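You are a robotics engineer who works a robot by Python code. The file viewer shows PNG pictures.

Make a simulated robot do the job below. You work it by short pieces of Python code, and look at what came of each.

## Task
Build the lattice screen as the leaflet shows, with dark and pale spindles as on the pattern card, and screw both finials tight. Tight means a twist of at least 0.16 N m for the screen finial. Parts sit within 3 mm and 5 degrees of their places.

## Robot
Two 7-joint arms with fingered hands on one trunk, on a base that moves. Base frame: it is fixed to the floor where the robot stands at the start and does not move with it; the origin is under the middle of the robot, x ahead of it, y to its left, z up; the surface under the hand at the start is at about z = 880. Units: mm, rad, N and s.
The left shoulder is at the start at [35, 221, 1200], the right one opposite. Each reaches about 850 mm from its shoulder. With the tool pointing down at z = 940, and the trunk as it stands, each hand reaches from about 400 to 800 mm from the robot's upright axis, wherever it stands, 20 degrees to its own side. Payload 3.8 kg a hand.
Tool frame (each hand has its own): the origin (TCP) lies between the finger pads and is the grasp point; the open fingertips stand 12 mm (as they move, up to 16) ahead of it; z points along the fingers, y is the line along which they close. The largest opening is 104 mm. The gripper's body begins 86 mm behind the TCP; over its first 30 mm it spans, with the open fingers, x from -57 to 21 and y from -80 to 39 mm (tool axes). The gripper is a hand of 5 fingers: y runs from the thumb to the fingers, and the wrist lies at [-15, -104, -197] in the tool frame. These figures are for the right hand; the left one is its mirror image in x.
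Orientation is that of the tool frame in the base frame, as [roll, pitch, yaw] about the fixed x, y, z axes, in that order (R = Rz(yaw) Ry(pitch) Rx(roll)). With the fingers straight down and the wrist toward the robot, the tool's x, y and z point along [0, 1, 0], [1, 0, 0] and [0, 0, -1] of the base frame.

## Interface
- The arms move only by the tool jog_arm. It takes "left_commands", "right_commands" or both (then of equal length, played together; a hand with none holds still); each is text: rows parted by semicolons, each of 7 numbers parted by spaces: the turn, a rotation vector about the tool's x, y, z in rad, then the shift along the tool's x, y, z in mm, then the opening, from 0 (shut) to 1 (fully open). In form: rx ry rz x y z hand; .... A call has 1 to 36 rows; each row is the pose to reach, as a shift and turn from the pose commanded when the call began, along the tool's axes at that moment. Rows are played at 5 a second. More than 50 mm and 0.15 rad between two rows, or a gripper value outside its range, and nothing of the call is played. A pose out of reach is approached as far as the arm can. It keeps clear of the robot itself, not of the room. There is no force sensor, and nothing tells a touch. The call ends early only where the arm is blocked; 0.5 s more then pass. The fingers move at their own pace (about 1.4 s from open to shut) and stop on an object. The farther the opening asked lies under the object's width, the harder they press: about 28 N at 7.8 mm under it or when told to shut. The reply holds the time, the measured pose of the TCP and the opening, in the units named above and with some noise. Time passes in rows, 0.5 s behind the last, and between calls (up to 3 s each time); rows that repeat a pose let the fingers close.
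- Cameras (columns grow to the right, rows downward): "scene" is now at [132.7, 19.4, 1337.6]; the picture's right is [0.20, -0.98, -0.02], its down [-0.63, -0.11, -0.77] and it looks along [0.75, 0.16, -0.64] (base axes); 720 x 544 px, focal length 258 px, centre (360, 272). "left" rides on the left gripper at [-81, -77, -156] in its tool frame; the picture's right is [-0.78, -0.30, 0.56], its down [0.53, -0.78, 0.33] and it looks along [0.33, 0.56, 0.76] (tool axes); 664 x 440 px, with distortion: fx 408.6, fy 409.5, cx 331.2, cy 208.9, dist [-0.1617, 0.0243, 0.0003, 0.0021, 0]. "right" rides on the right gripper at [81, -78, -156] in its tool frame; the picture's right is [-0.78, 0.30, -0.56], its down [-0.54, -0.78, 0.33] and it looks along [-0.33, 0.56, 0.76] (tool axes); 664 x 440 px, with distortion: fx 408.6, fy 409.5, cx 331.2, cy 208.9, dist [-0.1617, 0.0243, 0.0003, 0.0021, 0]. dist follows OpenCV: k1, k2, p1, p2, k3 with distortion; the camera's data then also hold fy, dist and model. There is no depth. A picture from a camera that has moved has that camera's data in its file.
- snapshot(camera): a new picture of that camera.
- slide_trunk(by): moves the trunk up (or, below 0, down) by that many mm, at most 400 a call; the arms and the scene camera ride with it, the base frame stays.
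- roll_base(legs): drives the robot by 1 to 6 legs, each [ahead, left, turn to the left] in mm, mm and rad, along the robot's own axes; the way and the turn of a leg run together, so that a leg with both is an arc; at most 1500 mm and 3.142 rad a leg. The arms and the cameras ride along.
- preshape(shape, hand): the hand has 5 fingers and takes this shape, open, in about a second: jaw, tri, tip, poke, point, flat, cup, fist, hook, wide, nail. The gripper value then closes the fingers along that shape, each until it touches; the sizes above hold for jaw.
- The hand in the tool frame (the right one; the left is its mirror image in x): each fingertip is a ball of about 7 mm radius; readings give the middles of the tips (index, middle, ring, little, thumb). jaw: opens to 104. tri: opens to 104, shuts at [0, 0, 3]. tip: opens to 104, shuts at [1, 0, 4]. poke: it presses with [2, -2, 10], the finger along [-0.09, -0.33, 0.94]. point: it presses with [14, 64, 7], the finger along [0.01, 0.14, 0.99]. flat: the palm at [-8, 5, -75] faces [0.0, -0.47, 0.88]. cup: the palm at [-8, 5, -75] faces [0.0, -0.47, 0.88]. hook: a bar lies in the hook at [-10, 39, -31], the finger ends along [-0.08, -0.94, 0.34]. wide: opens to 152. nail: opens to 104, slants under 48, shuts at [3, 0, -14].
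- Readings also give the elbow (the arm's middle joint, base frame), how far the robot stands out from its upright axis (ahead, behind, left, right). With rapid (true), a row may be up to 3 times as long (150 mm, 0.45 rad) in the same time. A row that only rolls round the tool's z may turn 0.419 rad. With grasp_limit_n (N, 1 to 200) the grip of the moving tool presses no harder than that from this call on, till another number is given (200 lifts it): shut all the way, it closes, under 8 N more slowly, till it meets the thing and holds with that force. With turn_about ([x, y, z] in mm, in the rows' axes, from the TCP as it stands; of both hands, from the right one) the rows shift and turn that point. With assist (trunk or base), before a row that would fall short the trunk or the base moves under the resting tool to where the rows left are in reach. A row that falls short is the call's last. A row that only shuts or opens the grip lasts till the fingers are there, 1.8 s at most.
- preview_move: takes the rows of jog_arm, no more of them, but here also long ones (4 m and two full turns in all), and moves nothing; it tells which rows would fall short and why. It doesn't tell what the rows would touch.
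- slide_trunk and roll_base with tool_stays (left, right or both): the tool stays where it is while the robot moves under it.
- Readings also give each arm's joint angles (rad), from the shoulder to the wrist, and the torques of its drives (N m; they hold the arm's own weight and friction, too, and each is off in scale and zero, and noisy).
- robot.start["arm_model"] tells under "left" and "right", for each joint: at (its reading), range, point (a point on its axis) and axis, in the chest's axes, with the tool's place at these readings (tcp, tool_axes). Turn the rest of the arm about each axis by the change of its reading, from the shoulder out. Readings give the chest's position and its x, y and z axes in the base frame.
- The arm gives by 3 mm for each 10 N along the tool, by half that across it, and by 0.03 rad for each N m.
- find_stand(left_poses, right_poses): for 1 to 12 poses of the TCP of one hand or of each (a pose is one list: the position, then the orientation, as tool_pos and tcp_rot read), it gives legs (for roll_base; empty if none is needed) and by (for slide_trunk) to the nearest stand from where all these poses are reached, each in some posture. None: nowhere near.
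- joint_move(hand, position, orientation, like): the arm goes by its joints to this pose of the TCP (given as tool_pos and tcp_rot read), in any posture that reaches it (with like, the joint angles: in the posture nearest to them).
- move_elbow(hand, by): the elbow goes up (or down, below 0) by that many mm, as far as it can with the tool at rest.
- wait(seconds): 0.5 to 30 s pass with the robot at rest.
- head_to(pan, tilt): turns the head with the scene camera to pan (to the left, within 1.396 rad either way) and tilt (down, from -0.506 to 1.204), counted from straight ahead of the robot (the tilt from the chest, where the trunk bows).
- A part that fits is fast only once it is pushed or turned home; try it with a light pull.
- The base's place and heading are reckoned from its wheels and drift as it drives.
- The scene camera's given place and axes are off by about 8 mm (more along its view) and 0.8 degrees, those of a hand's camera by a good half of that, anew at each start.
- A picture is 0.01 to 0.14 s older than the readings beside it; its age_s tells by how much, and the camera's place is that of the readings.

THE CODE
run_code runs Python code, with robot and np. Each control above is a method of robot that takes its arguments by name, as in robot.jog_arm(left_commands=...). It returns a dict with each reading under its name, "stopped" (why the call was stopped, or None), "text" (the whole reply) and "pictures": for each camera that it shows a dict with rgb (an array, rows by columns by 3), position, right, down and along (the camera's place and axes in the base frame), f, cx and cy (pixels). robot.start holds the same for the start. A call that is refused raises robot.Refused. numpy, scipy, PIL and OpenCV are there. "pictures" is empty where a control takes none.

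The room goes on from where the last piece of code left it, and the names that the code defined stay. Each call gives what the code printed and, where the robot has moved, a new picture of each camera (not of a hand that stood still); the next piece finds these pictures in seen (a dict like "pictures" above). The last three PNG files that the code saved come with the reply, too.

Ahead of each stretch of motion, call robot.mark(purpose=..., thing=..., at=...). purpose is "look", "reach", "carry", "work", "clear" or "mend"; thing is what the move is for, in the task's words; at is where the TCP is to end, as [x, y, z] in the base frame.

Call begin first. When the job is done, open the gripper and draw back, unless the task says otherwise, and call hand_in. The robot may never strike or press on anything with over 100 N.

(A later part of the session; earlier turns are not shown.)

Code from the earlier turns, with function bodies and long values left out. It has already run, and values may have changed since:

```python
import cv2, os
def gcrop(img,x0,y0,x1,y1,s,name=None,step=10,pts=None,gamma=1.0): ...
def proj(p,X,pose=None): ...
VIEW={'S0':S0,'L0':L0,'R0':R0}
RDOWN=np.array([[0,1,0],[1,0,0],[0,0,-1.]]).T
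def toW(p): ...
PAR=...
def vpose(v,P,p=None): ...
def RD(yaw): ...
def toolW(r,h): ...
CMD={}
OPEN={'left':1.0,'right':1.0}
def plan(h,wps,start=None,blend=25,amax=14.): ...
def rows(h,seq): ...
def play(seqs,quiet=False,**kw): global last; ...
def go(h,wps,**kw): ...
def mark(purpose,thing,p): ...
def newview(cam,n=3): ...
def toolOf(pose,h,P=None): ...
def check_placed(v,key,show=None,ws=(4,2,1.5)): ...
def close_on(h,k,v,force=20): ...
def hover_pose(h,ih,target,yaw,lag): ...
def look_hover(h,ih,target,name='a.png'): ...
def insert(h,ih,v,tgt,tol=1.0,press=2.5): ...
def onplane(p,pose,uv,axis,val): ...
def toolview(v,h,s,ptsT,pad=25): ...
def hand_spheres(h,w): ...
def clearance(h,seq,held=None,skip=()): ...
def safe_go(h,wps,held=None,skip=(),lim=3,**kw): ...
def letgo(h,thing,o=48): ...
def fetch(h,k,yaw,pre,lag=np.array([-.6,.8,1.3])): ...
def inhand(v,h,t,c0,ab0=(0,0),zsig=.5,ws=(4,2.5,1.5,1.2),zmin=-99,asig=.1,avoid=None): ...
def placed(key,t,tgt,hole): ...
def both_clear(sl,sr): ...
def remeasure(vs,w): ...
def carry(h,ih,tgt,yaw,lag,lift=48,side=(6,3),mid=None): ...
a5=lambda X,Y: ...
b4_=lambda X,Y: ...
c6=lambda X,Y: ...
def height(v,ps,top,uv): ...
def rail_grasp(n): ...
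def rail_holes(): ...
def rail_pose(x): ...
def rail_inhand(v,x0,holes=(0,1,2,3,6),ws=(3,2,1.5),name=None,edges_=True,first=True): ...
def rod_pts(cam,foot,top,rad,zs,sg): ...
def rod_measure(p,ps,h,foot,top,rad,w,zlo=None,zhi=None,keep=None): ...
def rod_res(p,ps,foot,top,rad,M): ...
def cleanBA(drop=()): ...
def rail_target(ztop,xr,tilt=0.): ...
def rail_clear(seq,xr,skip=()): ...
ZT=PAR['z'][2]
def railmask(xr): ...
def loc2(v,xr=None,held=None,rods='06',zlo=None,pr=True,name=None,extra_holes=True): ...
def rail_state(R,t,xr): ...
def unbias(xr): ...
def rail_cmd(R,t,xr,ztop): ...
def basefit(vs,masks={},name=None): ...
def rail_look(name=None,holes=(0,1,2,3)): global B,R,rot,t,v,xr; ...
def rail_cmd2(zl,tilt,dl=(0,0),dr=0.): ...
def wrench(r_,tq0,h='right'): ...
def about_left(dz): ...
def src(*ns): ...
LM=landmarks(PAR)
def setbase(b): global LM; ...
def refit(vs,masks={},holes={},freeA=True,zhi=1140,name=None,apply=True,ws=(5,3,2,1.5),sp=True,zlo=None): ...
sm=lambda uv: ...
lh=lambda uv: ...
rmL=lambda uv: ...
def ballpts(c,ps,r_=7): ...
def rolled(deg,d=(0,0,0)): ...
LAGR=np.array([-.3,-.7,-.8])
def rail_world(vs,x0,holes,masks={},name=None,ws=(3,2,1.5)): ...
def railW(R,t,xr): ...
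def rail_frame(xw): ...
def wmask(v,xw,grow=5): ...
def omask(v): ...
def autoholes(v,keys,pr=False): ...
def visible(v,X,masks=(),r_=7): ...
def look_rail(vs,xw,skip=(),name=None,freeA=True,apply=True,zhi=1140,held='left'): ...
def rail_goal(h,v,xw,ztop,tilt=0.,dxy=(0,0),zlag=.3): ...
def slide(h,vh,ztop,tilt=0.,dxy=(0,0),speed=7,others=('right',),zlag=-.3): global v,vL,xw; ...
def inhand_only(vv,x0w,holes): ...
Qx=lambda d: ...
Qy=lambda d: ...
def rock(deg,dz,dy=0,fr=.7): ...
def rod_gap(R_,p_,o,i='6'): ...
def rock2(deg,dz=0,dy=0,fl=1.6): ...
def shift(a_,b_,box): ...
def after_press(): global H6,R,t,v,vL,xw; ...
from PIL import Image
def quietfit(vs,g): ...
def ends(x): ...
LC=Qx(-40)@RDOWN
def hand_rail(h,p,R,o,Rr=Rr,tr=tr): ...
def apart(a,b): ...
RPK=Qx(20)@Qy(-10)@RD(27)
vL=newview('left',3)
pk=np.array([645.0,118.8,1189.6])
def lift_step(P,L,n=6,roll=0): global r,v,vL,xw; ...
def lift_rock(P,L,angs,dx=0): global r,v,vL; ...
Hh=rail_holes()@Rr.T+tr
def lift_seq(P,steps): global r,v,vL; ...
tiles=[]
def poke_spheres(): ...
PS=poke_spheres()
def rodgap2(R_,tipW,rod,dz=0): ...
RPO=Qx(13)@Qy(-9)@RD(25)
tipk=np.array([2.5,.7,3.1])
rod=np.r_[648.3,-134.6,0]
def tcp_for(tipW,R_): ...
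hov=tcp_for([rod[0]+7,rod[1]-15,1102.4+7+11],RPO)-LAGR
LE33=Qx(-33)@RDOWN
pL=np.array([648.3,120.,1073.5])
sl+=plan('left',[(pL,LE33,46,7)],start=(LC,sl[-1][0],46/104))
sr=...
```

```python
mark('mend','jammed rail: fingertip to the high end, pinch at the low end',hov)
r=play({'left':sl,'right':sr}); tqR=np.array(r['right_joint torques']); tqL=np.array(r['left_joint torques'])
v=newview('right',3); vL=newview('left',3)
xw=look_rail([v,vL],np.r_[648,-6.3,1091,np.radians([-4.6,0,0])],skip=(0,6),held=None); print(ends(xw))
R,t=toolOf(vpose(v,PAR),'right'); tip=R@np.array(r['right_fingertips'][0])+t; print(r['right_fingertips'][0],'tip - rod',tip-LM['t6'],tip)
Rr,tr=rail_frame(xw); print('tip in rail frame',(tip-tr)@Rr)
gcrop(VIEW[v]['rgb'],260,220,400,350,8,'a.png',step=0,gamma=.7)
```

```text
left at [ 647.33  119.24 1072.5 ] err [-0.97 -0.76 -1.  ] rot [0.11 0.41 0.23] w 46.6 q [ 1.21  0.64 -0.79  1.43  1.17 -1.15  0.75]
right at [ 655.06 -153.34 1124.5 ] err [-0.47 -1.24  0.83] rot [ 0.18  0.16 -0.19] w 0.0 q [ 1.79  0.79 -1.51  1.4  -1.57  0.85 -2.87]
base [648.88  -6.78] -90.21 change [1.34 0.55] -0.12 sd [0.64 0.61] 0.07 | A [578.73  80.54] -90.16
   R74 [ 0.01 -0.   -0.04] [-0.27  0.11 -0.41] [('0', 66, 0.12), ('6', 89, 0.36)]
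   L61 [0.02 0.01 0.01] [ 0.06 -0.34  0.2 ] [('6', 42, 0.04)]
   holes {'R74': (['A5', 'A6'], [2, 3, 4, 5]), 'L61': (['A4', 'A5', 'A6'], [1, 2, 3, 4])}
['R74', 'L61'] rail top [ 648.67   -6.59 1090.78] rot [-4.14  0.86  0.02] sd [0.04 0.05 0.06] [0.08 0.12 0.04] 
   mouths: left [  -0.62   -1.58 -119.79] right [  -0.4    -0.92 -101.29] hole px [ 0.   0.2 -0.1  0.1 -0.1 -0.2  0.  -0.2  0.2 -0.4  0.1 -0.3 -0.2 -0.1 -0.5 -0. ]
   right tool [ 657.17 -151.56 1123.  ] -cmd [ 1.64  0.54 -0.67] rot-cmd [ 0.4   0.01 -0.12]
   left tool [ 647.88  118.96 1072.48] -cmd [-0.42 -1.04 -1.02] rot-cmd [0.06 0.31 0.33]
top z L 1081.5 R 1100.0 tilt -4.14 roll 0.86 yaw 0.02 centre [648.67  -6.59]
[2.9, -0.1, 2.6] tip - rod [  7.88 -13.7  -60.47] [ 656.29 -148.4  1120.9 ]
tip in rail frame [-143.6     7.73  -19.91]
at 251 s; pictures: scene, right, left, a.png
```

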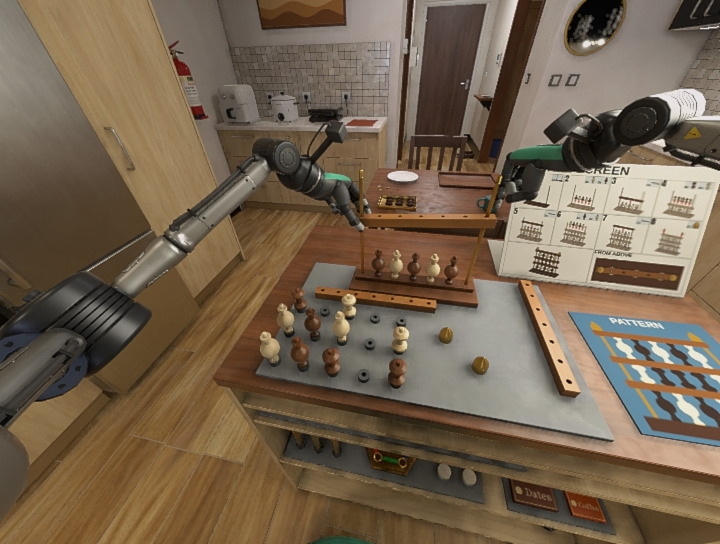

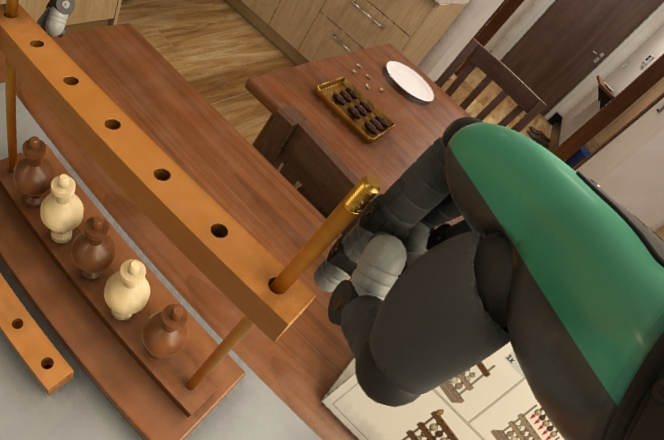

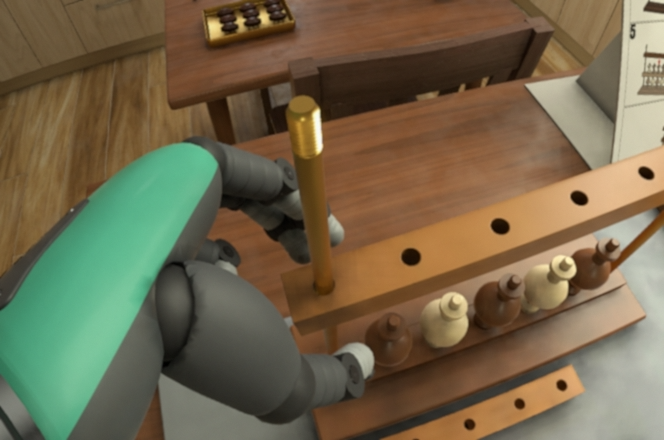

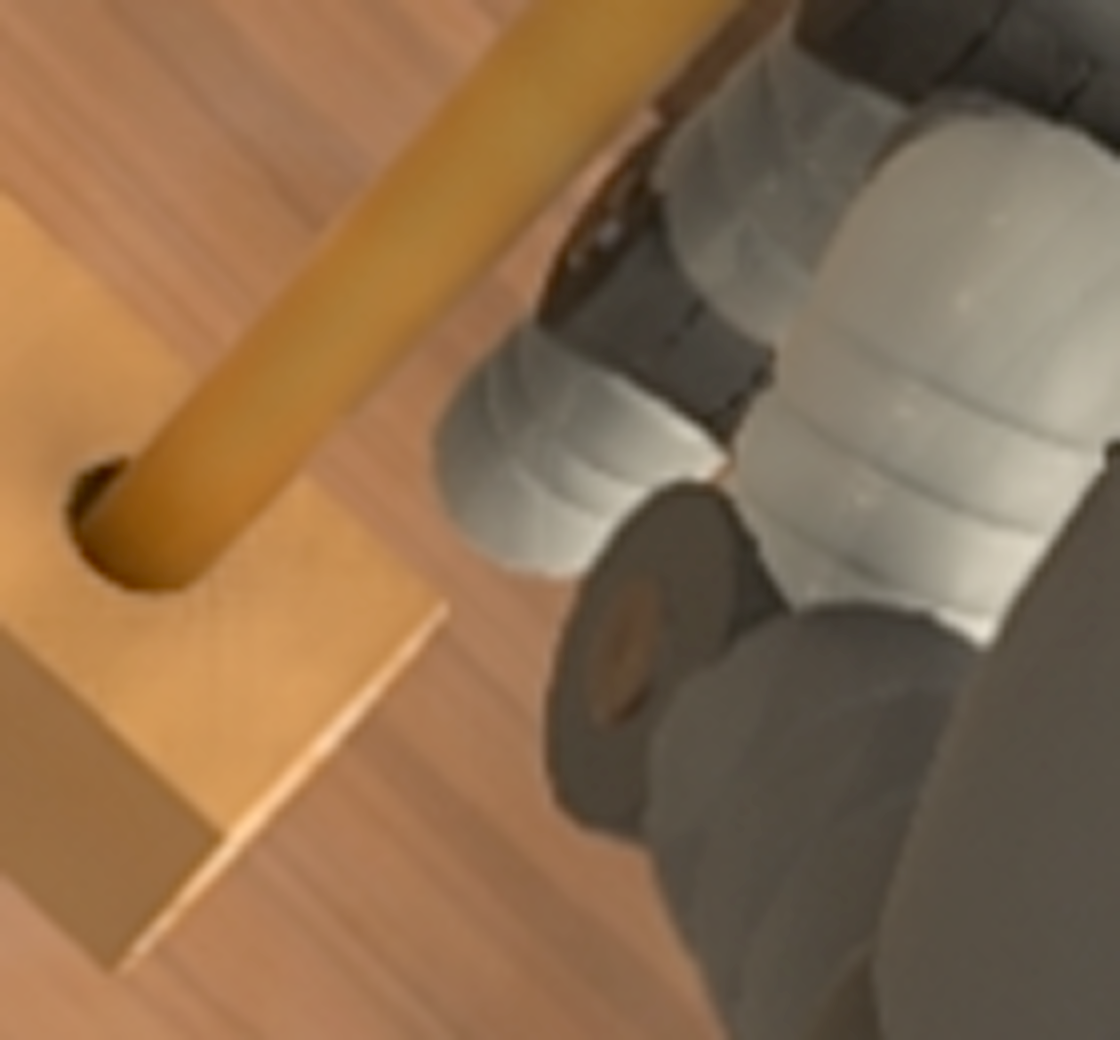

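```python
def rectify(k,z,c,ext=14,px=30):
    """the rail's top plane seen from above, round point c"""
    g=np.arange(-ext,ext,1/px); Y,X=np.meshgrid(-g,-g)   # columns: to the right(-y); rows: toward the robot
    P=np.c_[c[0]+X.ravel(),c[1]+Y.ravel(),z+np.zeros(X.size)-np.tan(np.radians(4.4))*Y.ravel()]
    uv=proj(VIEW[k],P,vpose(k,PAR)).astype(np.float32).reshape(len(g),len(g),2)
    im=cv2.remap(VIEW[k]['rgb'].astype(np.float32),uv[...,0],uv[...,1],cv2.INTER_CUBIC)
    return (np.clip(im/np.percentile(im,90)*.85,0,1)*255).astype(np.uint8)
tl=[]
for k in ['R47','R48','R55','R74']:
    ps=vpose(k,PAR); c=np.array([648.6,-134.])
    im=rectify(k,1101,c,11,30); tl.append(im); d=ps[1]-np.r_[c,1101]; print(k,'cam dir',(d/np.linalg.norm(d)).round(2),np.linalg.norm(d).round())
Image.fromarray(np.vstack([np.hstack(tl[:2]),np.hstack(tl[2:])])).save('a.png')
for vs in (['R74'],['L61'],['R47'],['R55'],['L52'],['L49']):
    print(vs,ends(quietfit(vs,np.r_[648.3,-6,1091,np.radians([-4.4,0,0])])))
```

```text
R47 cam dir [-0.53  0.03  0.85] 281.0
R48 cam dir [-0.44 -0.02  0.9 ] 182.0
R55 cam dir [-0.5   0.11  0.86] 202.0
R74 cam dir [-0.6  -0.05  0.8 ] 200.0
['R74'] top z L 1081.9 R 1097.5 tilt -3.49 roll 0.91 yaw 0.41 centre [649.49  -5.81]
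['L61'] top z L 1079.0 R 1101.2 tilt -4.97 roll 0.82 yaw -0.29 centre [648.91  -7.1 ]
['R47'] top z L 1082.9 R 1096.9 tilt -3.15 roll -0.07 yaw 1.28 centre [649.12  -4.94]
['R55'] top z L 1082.3 R 1099.4 tilt -3.83 roll 0.15 yaw 1.11 centre [650.57  -5.59]
['L52'] top z L 1080.1 R 1101.7 tilt -4.84 roll 0.01 yaw 0.37 centre [647.62  -5.69]
['L49'] top z L 1078.8 R 1101.5 tilt -5.08 roll -0.13 yaw 0.49 centre [647.71  -6.36]
at 251 s; pictures: a.png
```

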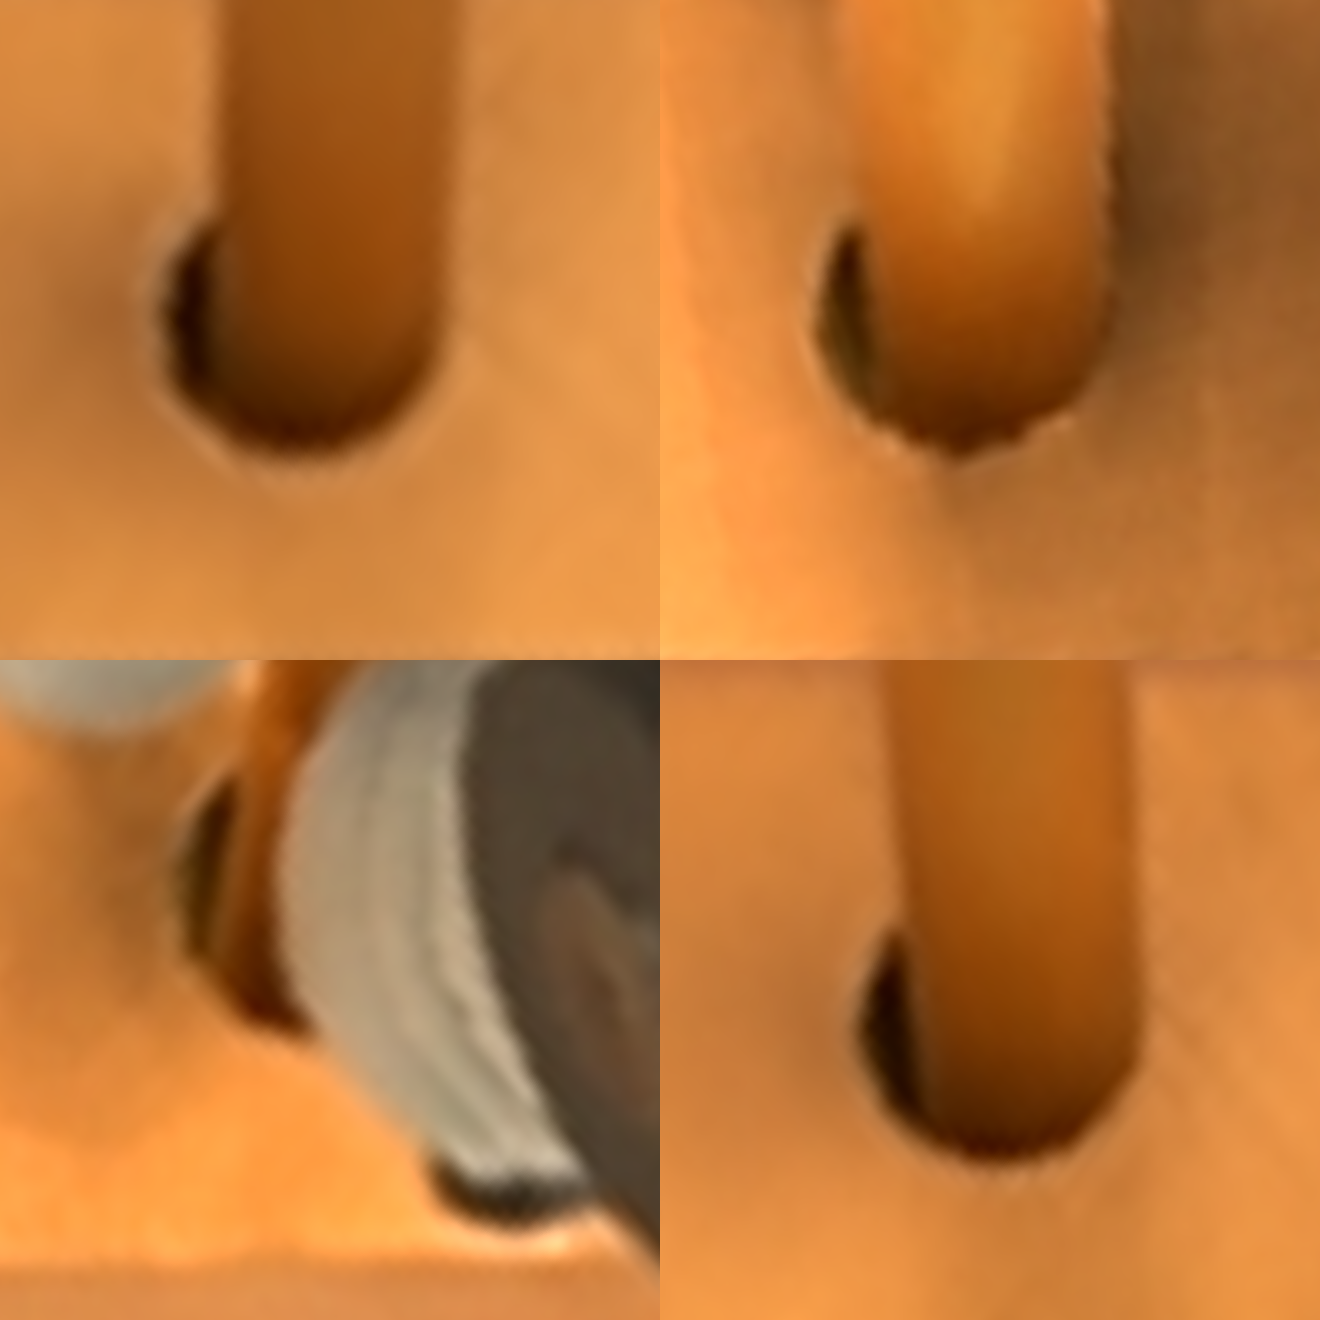

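```python
ps=vpose(v,PAR); im=cv2.resize(VIEW[v]['rgb'][220:350,250:400],None,fx=8,fy=8,interpolation=cv2.INTER_CUBIC); im=(255*(im/255.)**.7).astype(np.uint8).copy()
def px(P): q=proj(VIEW[v],np.atleast_2d(P),ps); return ((q-[250,220]+.5)*8).round().astype(np.int32)
dist=np.linalg.norm(tip-ps[1]); c=px(tip)[0]; cv2.circle(im,(int(c[0]),int(c[1])),int(7*409/dist*8),(0,255,0),1)
Cn=np.array([[-110,-12,0],[-145,-12,0],[-145,12,0],[-110,12,0]])@Rr.T+tr; cv2.polylines(im,[px(Cn)],False,(255,0,0),1)
a=np.linspace(0,2*np.pi,40); cv2.polylines(im,[px((np.c_[4.8*np.cos(a),4.8*np.sin(a),0*a]+rail_holes()[6])@Rr.T+tr)],True,(0,0,255),1)
cv2.polylines(im,[px(np.c_[LM['t6'][0]+0*a,LM['t6'][1]+0*a,np.linspace(1100,1170,40)])],False,(255,255,255),1)
Image.fromarray(im).save('a.png')
```

```text
at 251 s; pictures: a.png
```

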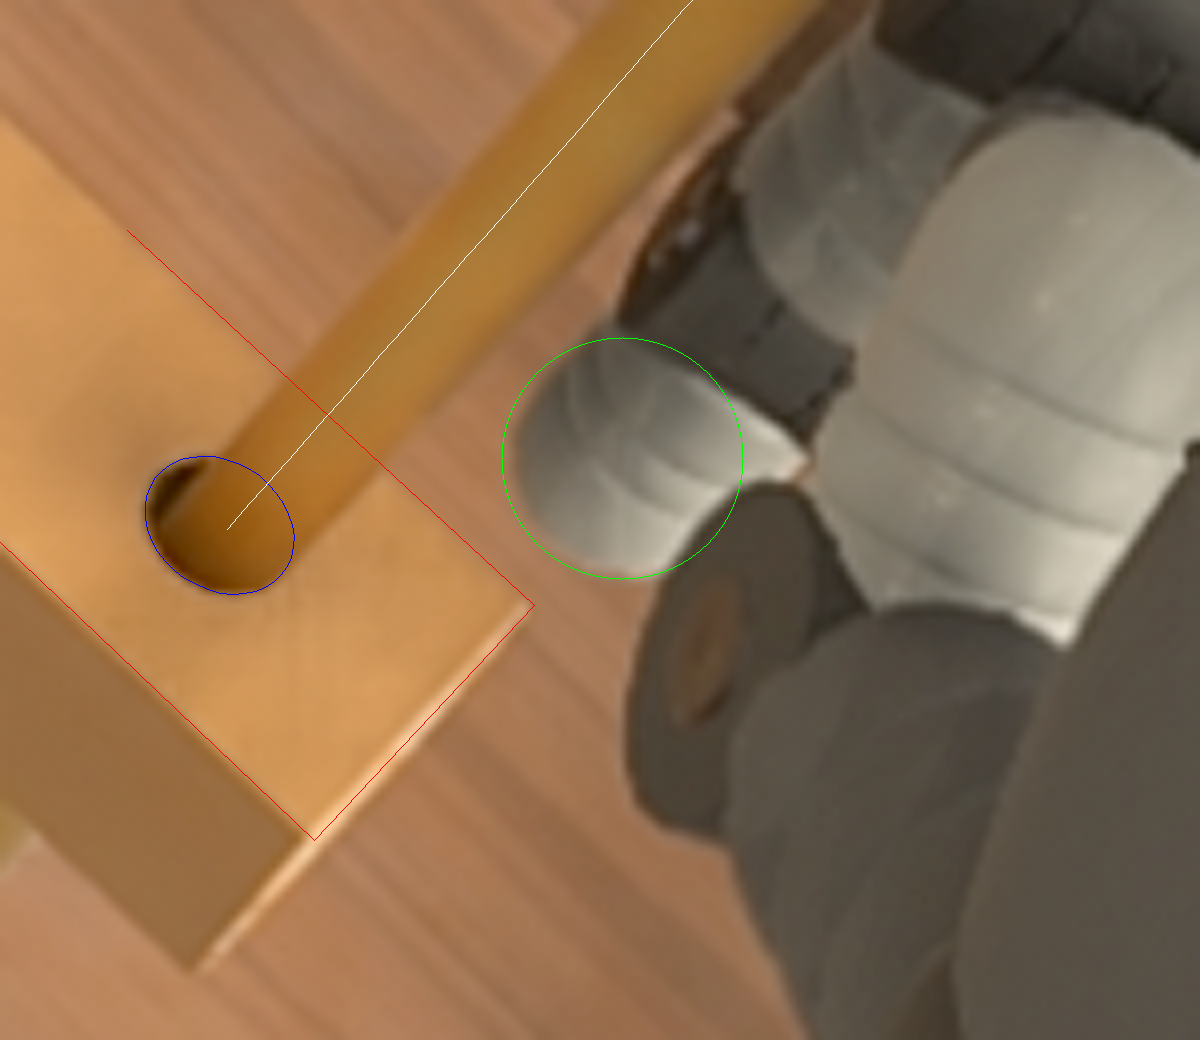

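```python
tipk=np.array([2.8,.1,2.7]); Rc,tc=CMD['right']; biasR=tip-(tc+Rc@tipk); print('bias',biasR)
RPO=Qx(17)@Qy(-9)@RD(25); tw=np.r_[LM['t6'][:2]+[2.5,-11.6],1109.0]; print(rodgap2(RPO,tw,LM['t6'],50))
po=tw-biasR-RPO@tipk; pL=np.array([649.6,120.,1074.]); print(po)
dL=np.array([0,0,2.])
def Lp(dx,dy,dz,a): return (pL+[dx,dy,dz],Qy(a)@LE33,0)
sl=[Lp(0,0,0,0)]*5+[Lp(0,2,0,0),Lp(0,3.5,0,0),Lp(0,3.5,0,-4),Lp(0,3.5,0,-8),Lp(0,3.5,0,-3),Lp(0,3.5,0,3),Lp(0,3.5,0,0),Lp(0,3.5,0,0),Lp(0,3.5,0,0)]
sr=plan('right',[(po+[0,0,4],RPO,0,5)]); sr+=[sr[-1]]*(6-len(sr))+[(po-[0,0,d],RPO,0) for d in (-1,1.5,3,4,5,6,9,12)]
mark('mend','jammed rail: press the high end',po)
r=play({'left':sl,'right':sr})
def status():
    global v,vL,xw,tip
    print(r['left_fingertips'][:2],r['left_fingertips'][4],r['right_fingertips'][0]); wrench(r,tqL,'left'); wrench(r,tqR,'right')
    R,t=toolW(r,'right'); tip=R@np.array(r['right_fingertips'][0])+t+[2.1,1.8,-1.5]; print('tip - rod',tip[:2]-LM['t6'][:2],'z',tip[2])
    v=newview('right',3); vL=newview('left',3); gcrop(VIEW[v]['rgb'],260,200,400,330,8,'a.png',step=0,gamma=.7)
status()
```

```text
bias [ 1.41  0.54 -0.59]
[([2.0, 1.0, 3.0], 0.9), ([3.0, 4.0, -2.0], 1.1), ([3.0, 7.0, -7.0], 1.5)]
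[ 650.15 -150.15 1111.55]
left at [ 648.89  118.85 1073.6 ] err [-0.71 -4.65 -0.4 ] rot [-0.17 -0.17 -0.08] w 16.5 q [ 1.2   0.64 -0.78  1.41  1.18 -1.14  0.73]
right at [ 649.4  -151.06 1109.8 ] err [-0.75 -0.91 10.25] rot [ 0.57 -0.83 -0.18] w 0.0 q [ 1.74  0.84 -1.51  1.46 -1.55  0.75 -2.86]
[[-6.1, 16.0, 3.6], [10.8, 16.4, 3.4]] [0.4, -17.0, 2.0] [2.2, 2.0, 3.2]
hand exerts F [-5.56  6.68  0.41] M [-0.02  0.1   0.03] sd [1.48 0.94 0.84 0.19 0.23 0.18]
hand exerts F [  1.39  -0.35 -15.55] M [ 0.49 -0.38  0.06] sd [1.61 0.98 0.81 0.18 0.24 0.2 ]
tip - rod [  4.51 -10.94] z 1106.2960744508073
at 255 s; pictures: scene, right, left, a.png
```

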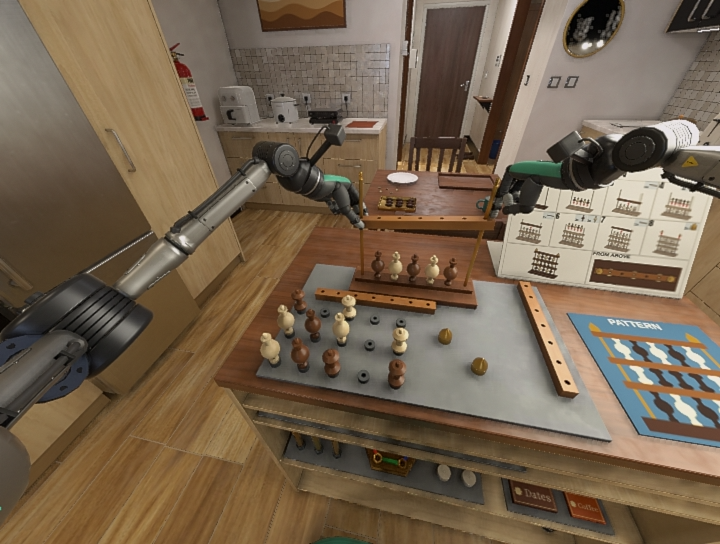

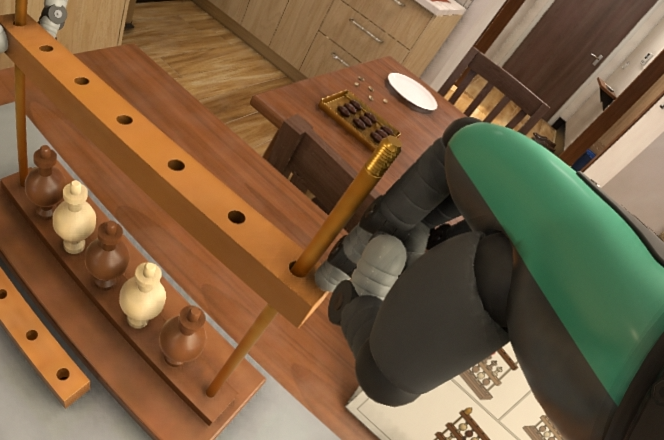

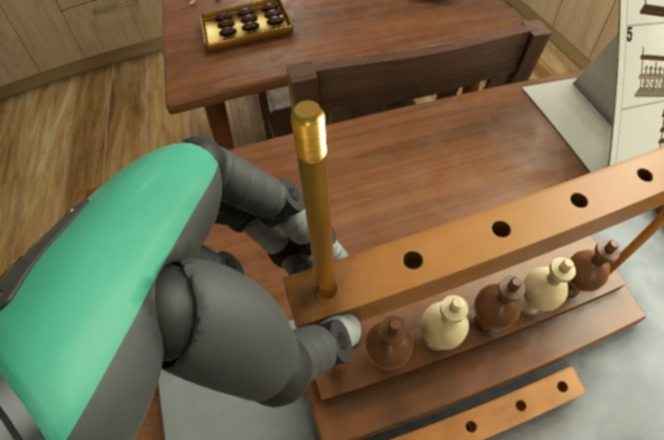

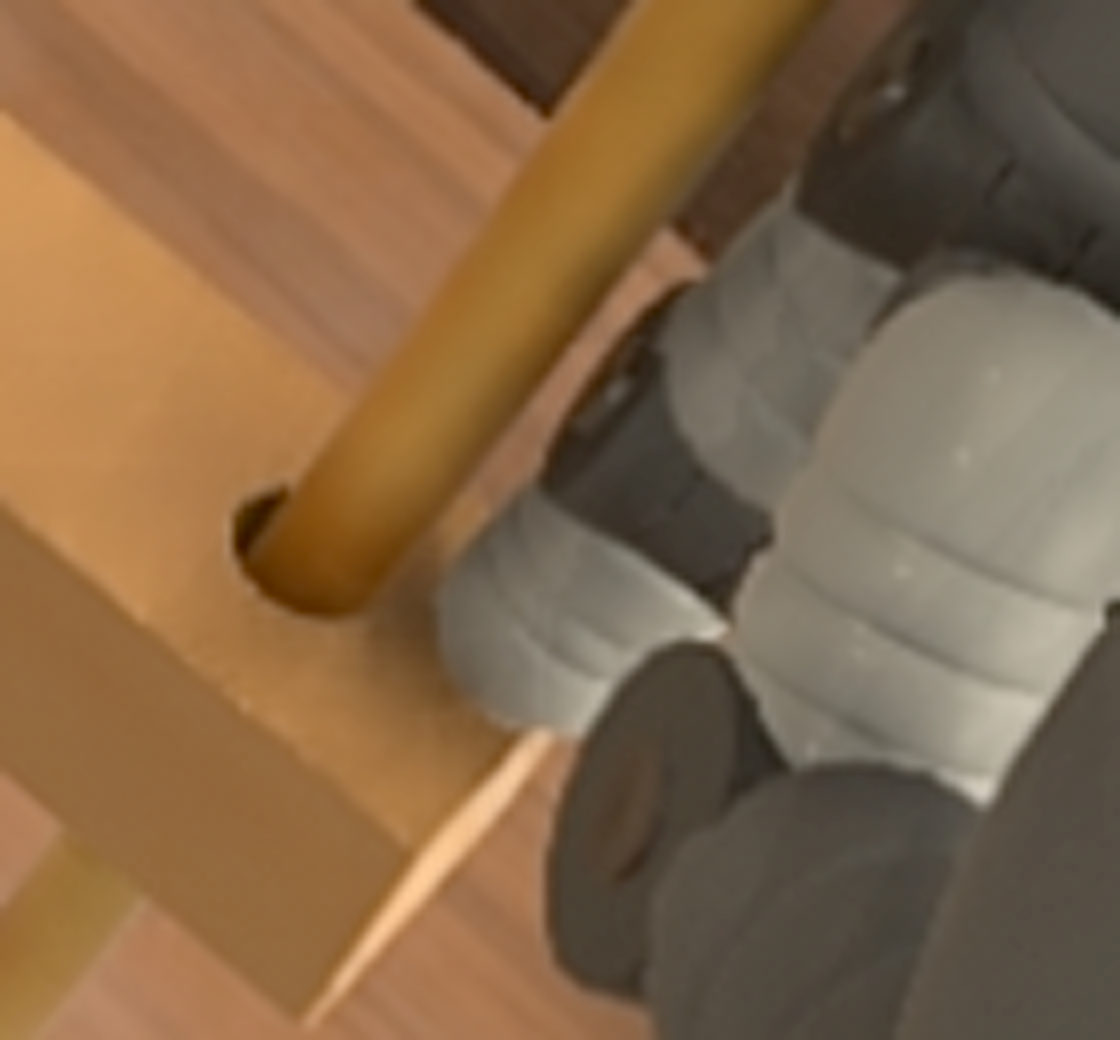

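```python
def press(d,dzL,dxy=(0,0),step=5):
    global r
    z0=CMD['right'][1][2]; z1=po[2]-d; n=max(2,int(np.ceil(abs(z1-z0)/step)))
    sr=[(np.r_[po[:2]+dxy,z0+(z1-z0)*(i+1)/n],RPO,0) for i in range(n)]
    r=play({'left':[Lp(.3,1,dzL*.5,1),Lp(.3,0,dzL,3)],'right':sr}); status()
press(35,-5,(-.5,0))
```

```text
left at [ 649.52  120.22 1067.5 ] err [-0.38  0.22 -1.5 ] rot [0.18 0.02 0.32] w 13.1 q [ 1.22  0.62 -0.79  1.38  1.18 -1.18  0.74]
right at [ 650.24 -151.38 1077.3 ] err [ 0.59 -1.23  0.75] rot [-0.04  0.06 -0.13] w 0.0 q [ 1.69  0.85 -1.53  1.47 -1.58  0.7  -2.85]
[[-6.5, 13.5, 4.0], [7.4, 14.4, 4.3]] [-0.7, -15.1, 1.9] [2.2, 2.0, 3.2]
hand exerts F [-3.27 -2.55  1.25] M [-0.   -0.06  0.03] sd [1.46 0.93 0.84 0.19 0.24 0.18]
hand exerts F [-2.99 -1.75  1.18] M [ 0.21 -0.26  0.12] sd [1.65 0.99 0.81 0.18 0.24 0.2 ]
tip - rod [  5.31 -11.28] z 1073.7360416788706
at 257 s; pictures: scene, right, left, a.png
```

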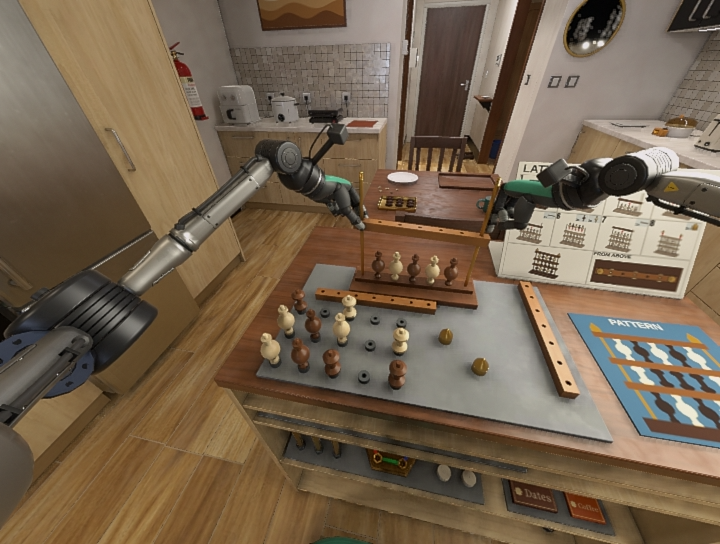

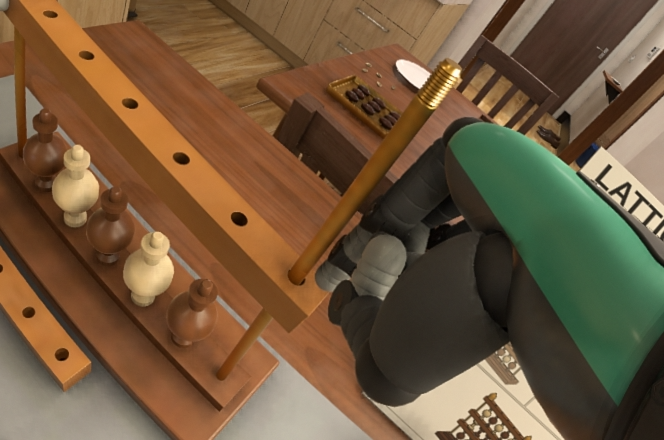

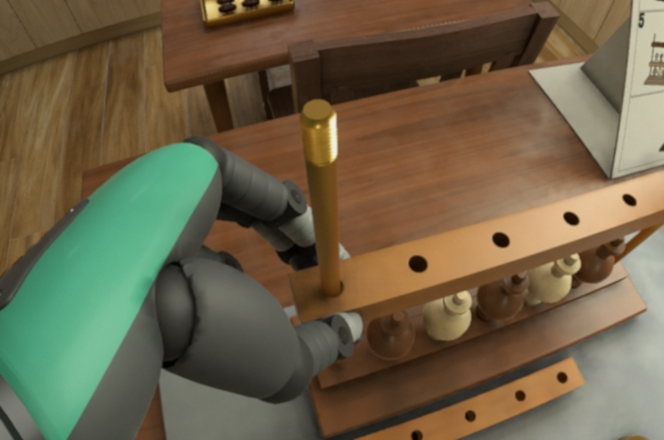

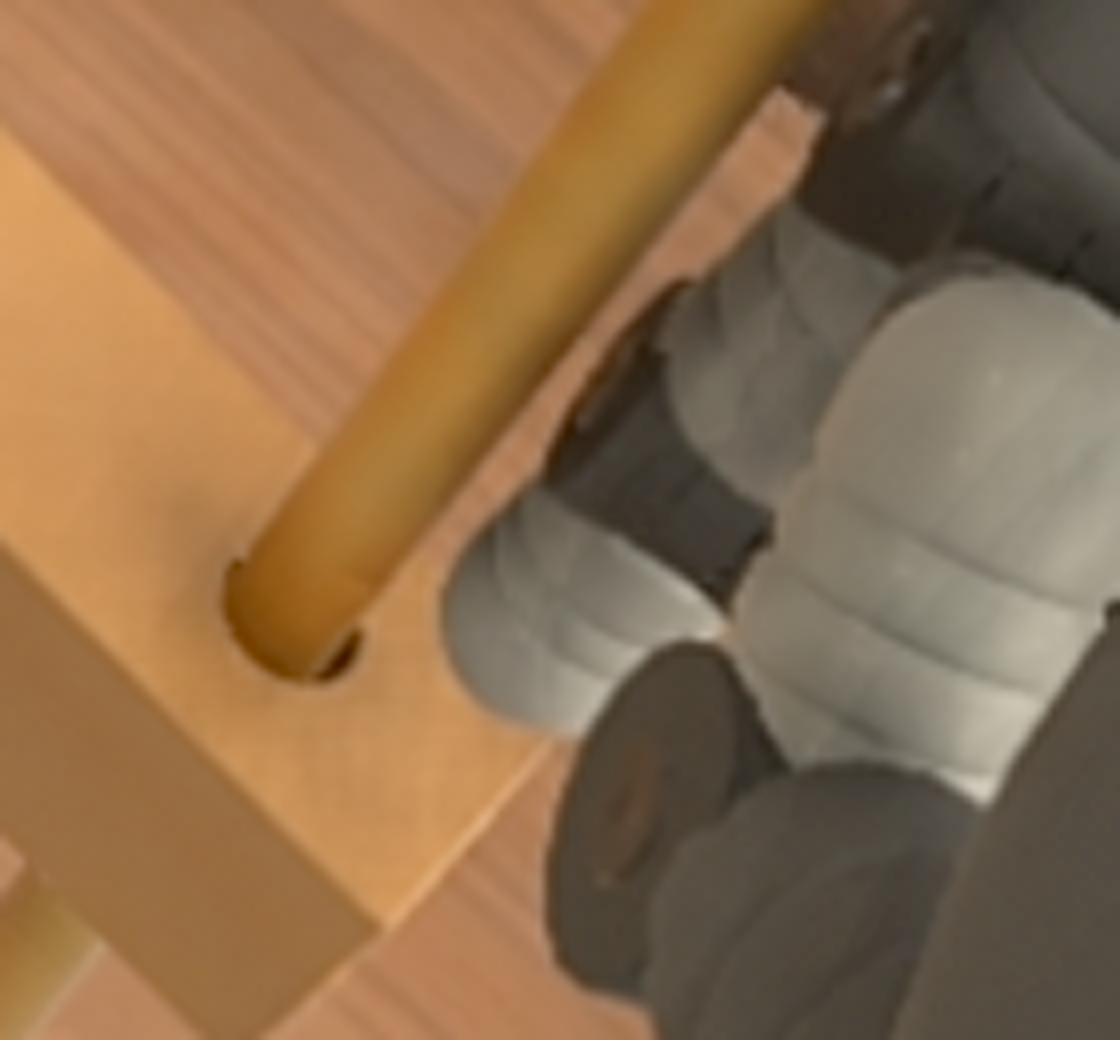

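```python
xw=look_rail([v,vL],np.r_[648.8,-6.3,1068,np.radians([4,1,0])],skip=(0,6),held='left',name='b.png'); print(ends(xw))
print(rectify(v,xw[2]-9.5,np.array([648.6,-134.]),11,30).shape)
Image.fromarray(np.hstack([rectify(vL,xw[2]+9.5,LM['t0'][:2],11,30),rectify(v,xw[2]-9.5,LM['t6'][:2],11,30)])).save('a.png')
```

```text
base [647.39  -8.05] -90.07 change [-1.49 -1.26] 0.15 sd [0.63 0.61] 0.07 | A [577.81  79.08] -90.19
   R76 [-0.03  0.05 -0.12] [-0.6   0.04  0.28] [('0', 67, 0.13), ('6', 65, 0.14)]
   L63 [0.02 0.01 0.  ] [ 0.16 -0.3   0.14] [('6', 27, 0.05)]
   holes {'R76': (['A5', 'A6'], [2, 3, 4, 5]), 'L63': (['A4', 'A5', 'A6'], [1, 2, 3, 4])}
['R76', 'L63'] rail top [ 648.14   -9.   1068.79] rot [3.61 3.84 0.11] sd [0.03 0.05 0.05] [0.06 0.14 0.04] 
   mouths: left [  -0.57    0.05 -124.44] right [  -0.61    0.56 -140.55] hole px [ 0.1  0.   0.2  0.   0.2  0.1  0.3  0.1 -0.3 -0.  -0.3 -0.1 -0.2 -0.1 -0.  -0.1]
Traceback (most recent call last):
  File "code173", line 1, in <module>
    xw=look_rail([v,vL],np.r_[648.8,-6.3,1068,np.radians([4,1,0])],skip=(0,6),held='left',name='b.png'); print(ends(xw))
  File "code109", line 43, in look_rail
    xw=rail_world(vs,xw,rh,masks={v:omask(v) for v in vs},name=name)
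  File "code16", line 72, in overlay
    if name: Image.fromarray(c).save(name)
             ~~~~~~~~~~~~~~~~~~~~~~~^^^^^^
ValueError: unknown file extension:
at 257 s; pictures: none, as the robot has not moved
```

```python
xw=look_rail([v,vL],np.r_[648.1,-9,1068.8,np.radians([3.6,3.8,0])],skip=(0,6),held='left'); print(ends(xw))
Image.fromarray(np.hstack([rectify(vL,xw[2]+8,LM['t0'][:2],11,30),rectify(v,xw[2]-8,LM['t6'][:2],11,30)])).save('a.png')
R,t=toolOf(vpose(vL,PAR),'left'); Rr,tr=rail_frame(xw); print('left tips in rail frame',(np.array(r['left_fingertips'])[[0,1,4]]@R.T+t-tr)@Rr)
```

```text
base [647.28  -8.14] -90.06 change [-0.11 -0.1 ] 0.0 sd [0.63 0.61] 0.08 | A [577.7   78.98] -90.2
   R76 [-0.03  0.05 -0.12] [-0.56  0.14  0.2 ] [('0', 67, 0.13), ('6', 64, 0.13)]
   L63 [0.01 0.02 0.  ] [ 0.25 -0.26  0.11] [('6', 21, 0.04)]
   holes {'R76': (['A5', 'A6'], [2, 3, 4, 5]), 'L63': (['A4', 'A5', 'A6'], [1, 2, 3, 4])}
['R76', 'L63'] rail top [ 648.05   -9.09 1068.79] rot [3.61 3.85 0.11] sd [0.03 0.05 0.05] [0.06 0.14 0.04] 
   mouths: left [  -0.54    0.05 -124.46] right [  -0.61    0.56 -140.54] hole px [ 0.1  0.   0.2  0.   0.2  0.1  0.3  0.1 -0.3  0.  -0.3 -0.  -0.2 -0.1 -0.  -0.1]
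   right tool [ 650.26 -151.22 1075.96] -cmd [ 0.61 -1.07 -0.58] rot-cmd [-0.07 -0.09 -0.2 ]
   left tool [ 648.69  119.67 1068.07] -cmd [-1.21 -0.33 -0.93] rot-cmd [ 0.25 -0.03  0.4 ] rail in hand [-108.64   -1.6    69.11] [ 0.92 36.37  0.02]
top z L 1076.8 R 1060.7 tilt 3.61 roll 3.85 yaw 0.11 centre [648.05  -9.09]
left tips in rail frame [[120.93  14.59   7.92]
 [131.95  15.56  16.39]
 [126.7  -14.01  10.1 ]]
at 257 s; pictures: a.png
```

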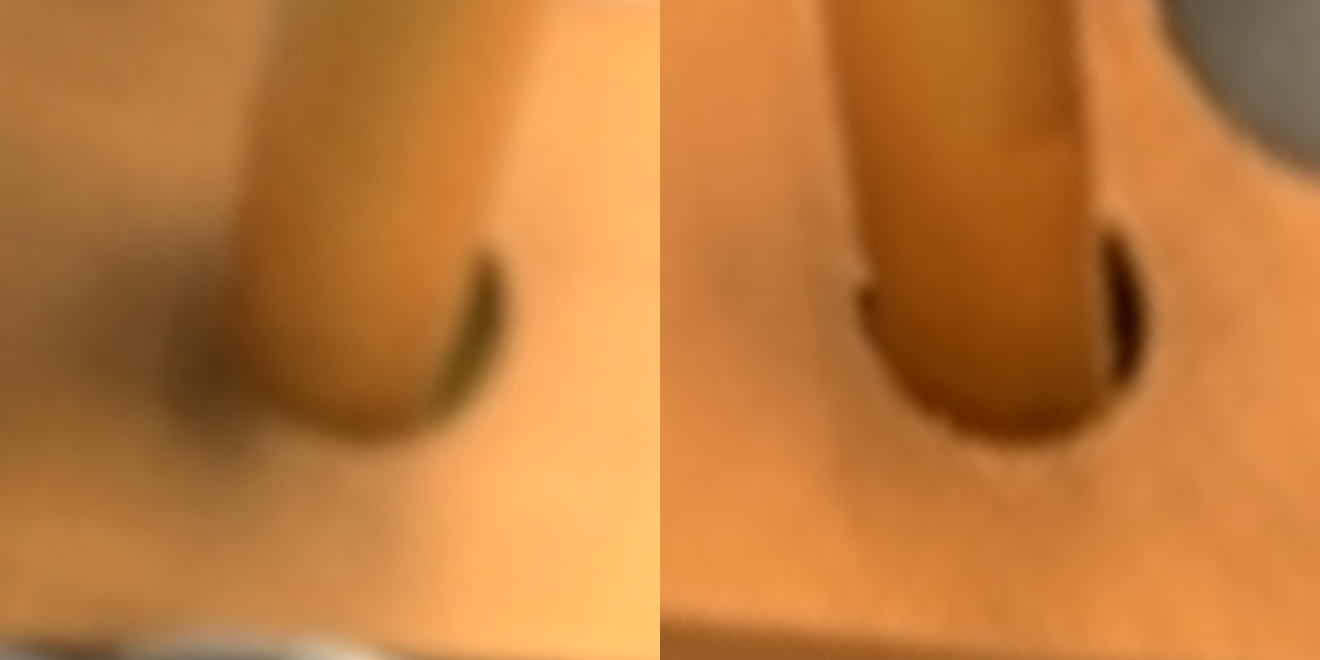

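```python
RE33=Qx(33)@RDOWN; pR=np.array([647.2,-134.2,1054.])
mark('reach','first rail, right end',pR)
r=go('right',[((649.5,-160,1088),RE33,None,14)],quiet=True)
r=robot.preshape(shape='tri',hand='right'); last=r; OPEN['right']=1.; print(r['right_grip_width'],r['right_fingertips'])
sr=plan('right',[((648,-148,1072),RE33,60,10),(pR,RE33,46,8)]); clearance('right',sr)
Rr,tr=rail_frame(xw); print(hand_rail('right',pR,RE33,46,Rr,tr))
```

```text
97.4 [[7.8, 56.3, 3.9], [-9.1, 55.9, 3.9], [-25.2, -7.5, -54.9], [-36.5, -7.1, -62.6], [0.7, -55.6, 2.6]]
clear [('b6', 18.6), ((0, 5), 62.2), ((0, 4), 89.2), ((0, 3), 123.3)]
[([-0.0, -30.0, 3.0], 10.5), ([9.0, 30.0, 4.0], 11.1), ([9.0, 31.0, -5.0], 11.6)]
at 261 s; pictures: scene, right
```

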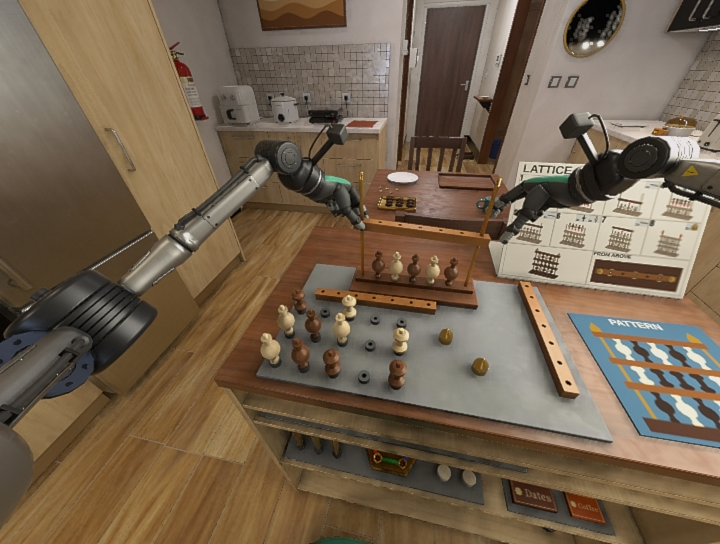

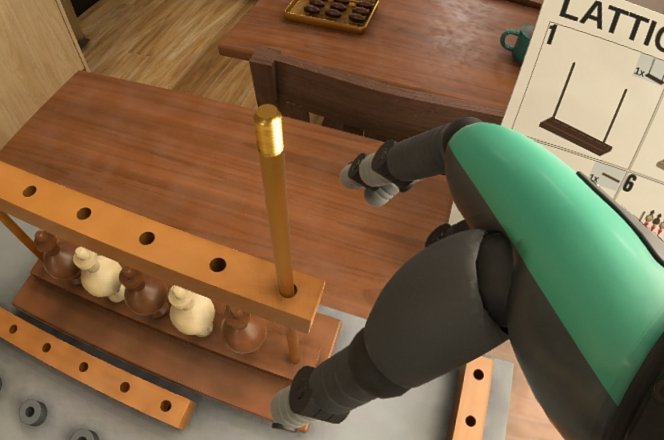

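```python
r=play({'right':sr}); tqR=np.array(r['right_joint torques'])
v=newview('right',3); vL=newview('left',3)
xw=look_rail([v,vL],xw,skip=(0,6),held='right'); print(ends(xw))
R,t=toolOf(vpose(v,PAR),'right'); Rr,tr=rail_frame(xw); print('right tips in rail frame',(np.array(r['right_fingertips'])[[0,1,4]]@R.T+t-tr)@Rr,'TCP',(t-tr)@Rr)
```

```text
right at [ 646.77 -134.73 1053.8 ] err [-0.43 -0.53 -0.2 ] rot [-0.17  0.27  0.33] w 44.2 q [ 1.65  0.81 -1.54  1.41 -1.54  0.77 -2.37]
base [647.77  -7.17] -89.9 change [0.49 0.97] 0.16 sd [0.34 0.35] 0.07 | A [578.29  80.08] -90.08
   R77 [ 0.01  0.   -0.04] [-0.29 -0.3   0.04] [('0', 38, 0.07), ('6', 4, 1.29)]
   L64 [ 0.03 -0.03 -0.02] [ 0.23 -0.4   0.93] [('6', 20, 0.04)]
   holes {'R77': (['A2', 'A3', 'A4', 'A5', 'A6', 'C1'], [2, 3, 4, 5]), 'L64': (['A4', 'A5', 'A6'], [1, 2, 3, 4])}
['R77', 'L64'] rail top [ 648.44   -8.12 1068.86] rot [3.55 3.73 0.09] sd [0.03 0.05 0.06] [0.08 0.14 0.04] 
   mouths: left [  -0.57    0.04 -124.49] right [  -0.69    0.53 -140.37] hole px [ 0.3  0.1  0.2 -0.1  0.  -0.1 -0.  -0.   0.1 -0.1 -0.1 -0.  -0.2 -0.1 -0.2 -0.1]
   right tool [ 647.13 -133.05 1053.43] -cmd [-0.07  1.15 -0.57] rot-cmd [-0.24  0.02  0.38] rail in hand [113.41   2.13  54.61] [  3.53 -29.18   1.24]
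   left tool [ 648.9   121.79 1067.84] -cmd [-1.    1.79 -1.16] rot-cmd [ 0.15 -0.16  0.44]
top z L 1076.8 R 1060.9 tilt 3.55 roll 3.73 yaw 0.09 centre [648.44  -8.12]
right tips in rail frame [[-115.39   27.35    4.73]
 [-132.3    28.61   13.55]
 [-123.48  -29.04   12.26]] TCP [-125.65   -0.96    7.73]
at 262 s; pictures: scene, right
```

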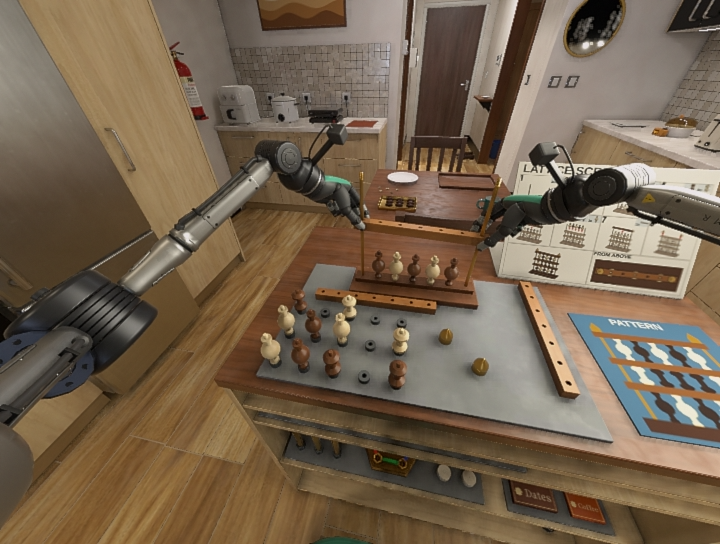

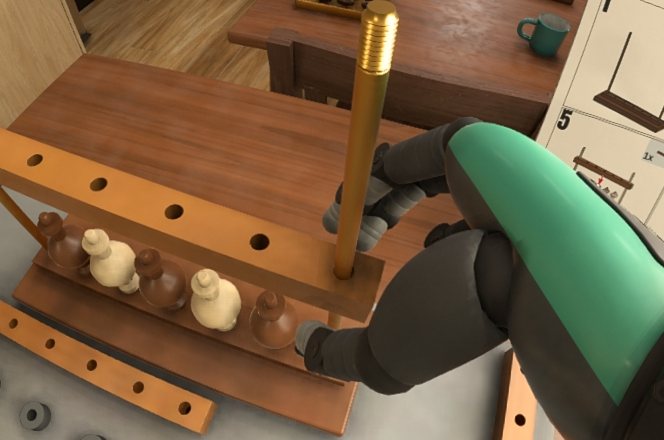

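```python
pR=np.array([648.0,-134.2,1054.3]); pl0=CMD['left'][1].copy(); RLv=Qy(-.5)@LE33
sr=[(pR,RE33,0)]*4+[(pR+[0,0,d],RE33,0) for d in (0,.5,1,1)]
sl=[(pl0,CMD['left'][0],0)]*4+[(pl0+[-.2,0,-d],Qy(a)@LE33,0) for d,a in ((1,1.5),(3.5,0),(6,-.5),(8,-.5))]
mark('carry','first rail: level it',pl0-[0,0,16])
r=play({'left':sl,'right':sr})
def two(zg,tilt,roll=0,skip=(0,6)):
    global v,vL,xw
    wrench(r,tqL,'left'); wrench(r,tqR,'right')
    v=newview('right',3); vL=newview('left',3)
    xw=look_rail([v,vL],np.r_[LM['b3'][:2],zg,np.radians([tilt,roll,0])],skip=skip,held=None); print(ends(xw)); Rr,tr=rail_frame(xw)
    for h,vv in (('left',vL),('right',v)):
        R,t=toolOf(vpose(vv,PAR),h); print('  ',h,'tips in rail',((np.array(r[h+'_fingertips'])[[0,1,4]]@R.T+t-tr)@Rr).round(1).tolist(),'TCP',((t-tr)@Rr).round(1))
zl=toW(np.array(r['left_tool_pos']))[2]+9.3; zr=toW(np.array(r['right_tool_pos']))[2]+7.1
two((zl+zr)/2,np.degrees((zl-zr)/256),1)
```

```text
left at [ 649.02  121.7  1065.4 ] err [-0.68  1.7   4.4 ] rot [-0.12 -0.01  0.31] w 12.6 q [ 1.18  0.64 -0.78  1.42  1.16 -1.12  0.73]
right at [ 648.16 -135.59 1054.5 ] err [ 0.16 -1.39 -0.8 ] rot [-0.11  0.17  0.27] w 14.4 q [ 1.65  0.8  -1.54  1.4  -1.54  0.77 -2.37]
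hand exerts F [-3.29 -4.37 -8.62] M [-0.06 -0.25 -0.02] sd [1.5  0.95 0.83 0.19 0.23 0.19]
hand exerts F [0.1  3.18 1.71] M [-0.21  0.18  0.18] sd [1.62 0.99 0.82 0.19 0.23 0.2 ]
base [647.81  -7.47] -89.94 change [ 0.04 -0.3 ] -0.03 sd [0.35 0.32] 0.07 | A [578.52  79.76] -90.08
   R78 [ 0.04 -0.03  0.  ] [-0.46 -0.6   0.24] [('0', 34, 0.1), ('6', 6, 0.3)]
   L65 [ 0.    0.01 -0.01] [ 0.32 -0.09  0.01] [('6', 26, 0.04)]
   holes {'R78': (['A2', 'A3', 'A4', 'A5', 'A6', 'C1'], [2, 3, 4, 5]), 'L65': (['A5', 'A6'], [1, 2, 3, 4])}
['R78', 'L65'] rail top [ 648.56   -8.6  1068.68] rot [3.6  3.64 0.11] sd [0.03 0.05 0.06] [0.08 0.15 0.04] 
   mouths: left [  -0.5    -0.13 -124.58] right [  -0.54    0.38 -140.66] hole px [ 0.2  0.   0.1 -0.1  0.  -0.1  0.1 -0.1  0.  -0.1 -0.1 -0.1 -0.2 -0.1 -0.2 -0.1]
   right tool [ 648.87 -134.49 1053.22] -cmd [ 0.87 -0.29 -2.08] rot-cmd [-0.14  0.12  0.17]
   left tool [ 650.55  121.31 1065.75] -cmd [0.85 1.31 4.75] rot-cmd [-0.21 -0.06  0.37]
top z L 1076.7 R 1060.6 tilt 3.60 roll 3.64 yaw 0.11 centre [648.56  -8.6 ]
   left tips in rail [[117.7, 14.3, 5.9], [134.1, 16.4, 17.1], [125.5, -13.7, 13.3]] TCP [129.5   2.8  10.9]
   right tips in rail [[-116.1, 16.5, 5.9], [-131.0, 17.8, 14.2], [-124.1, -16.3, 10.4]] TCP [-126.6    0.7    7.5]
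at 266 s; pictures: scene, right, left
```

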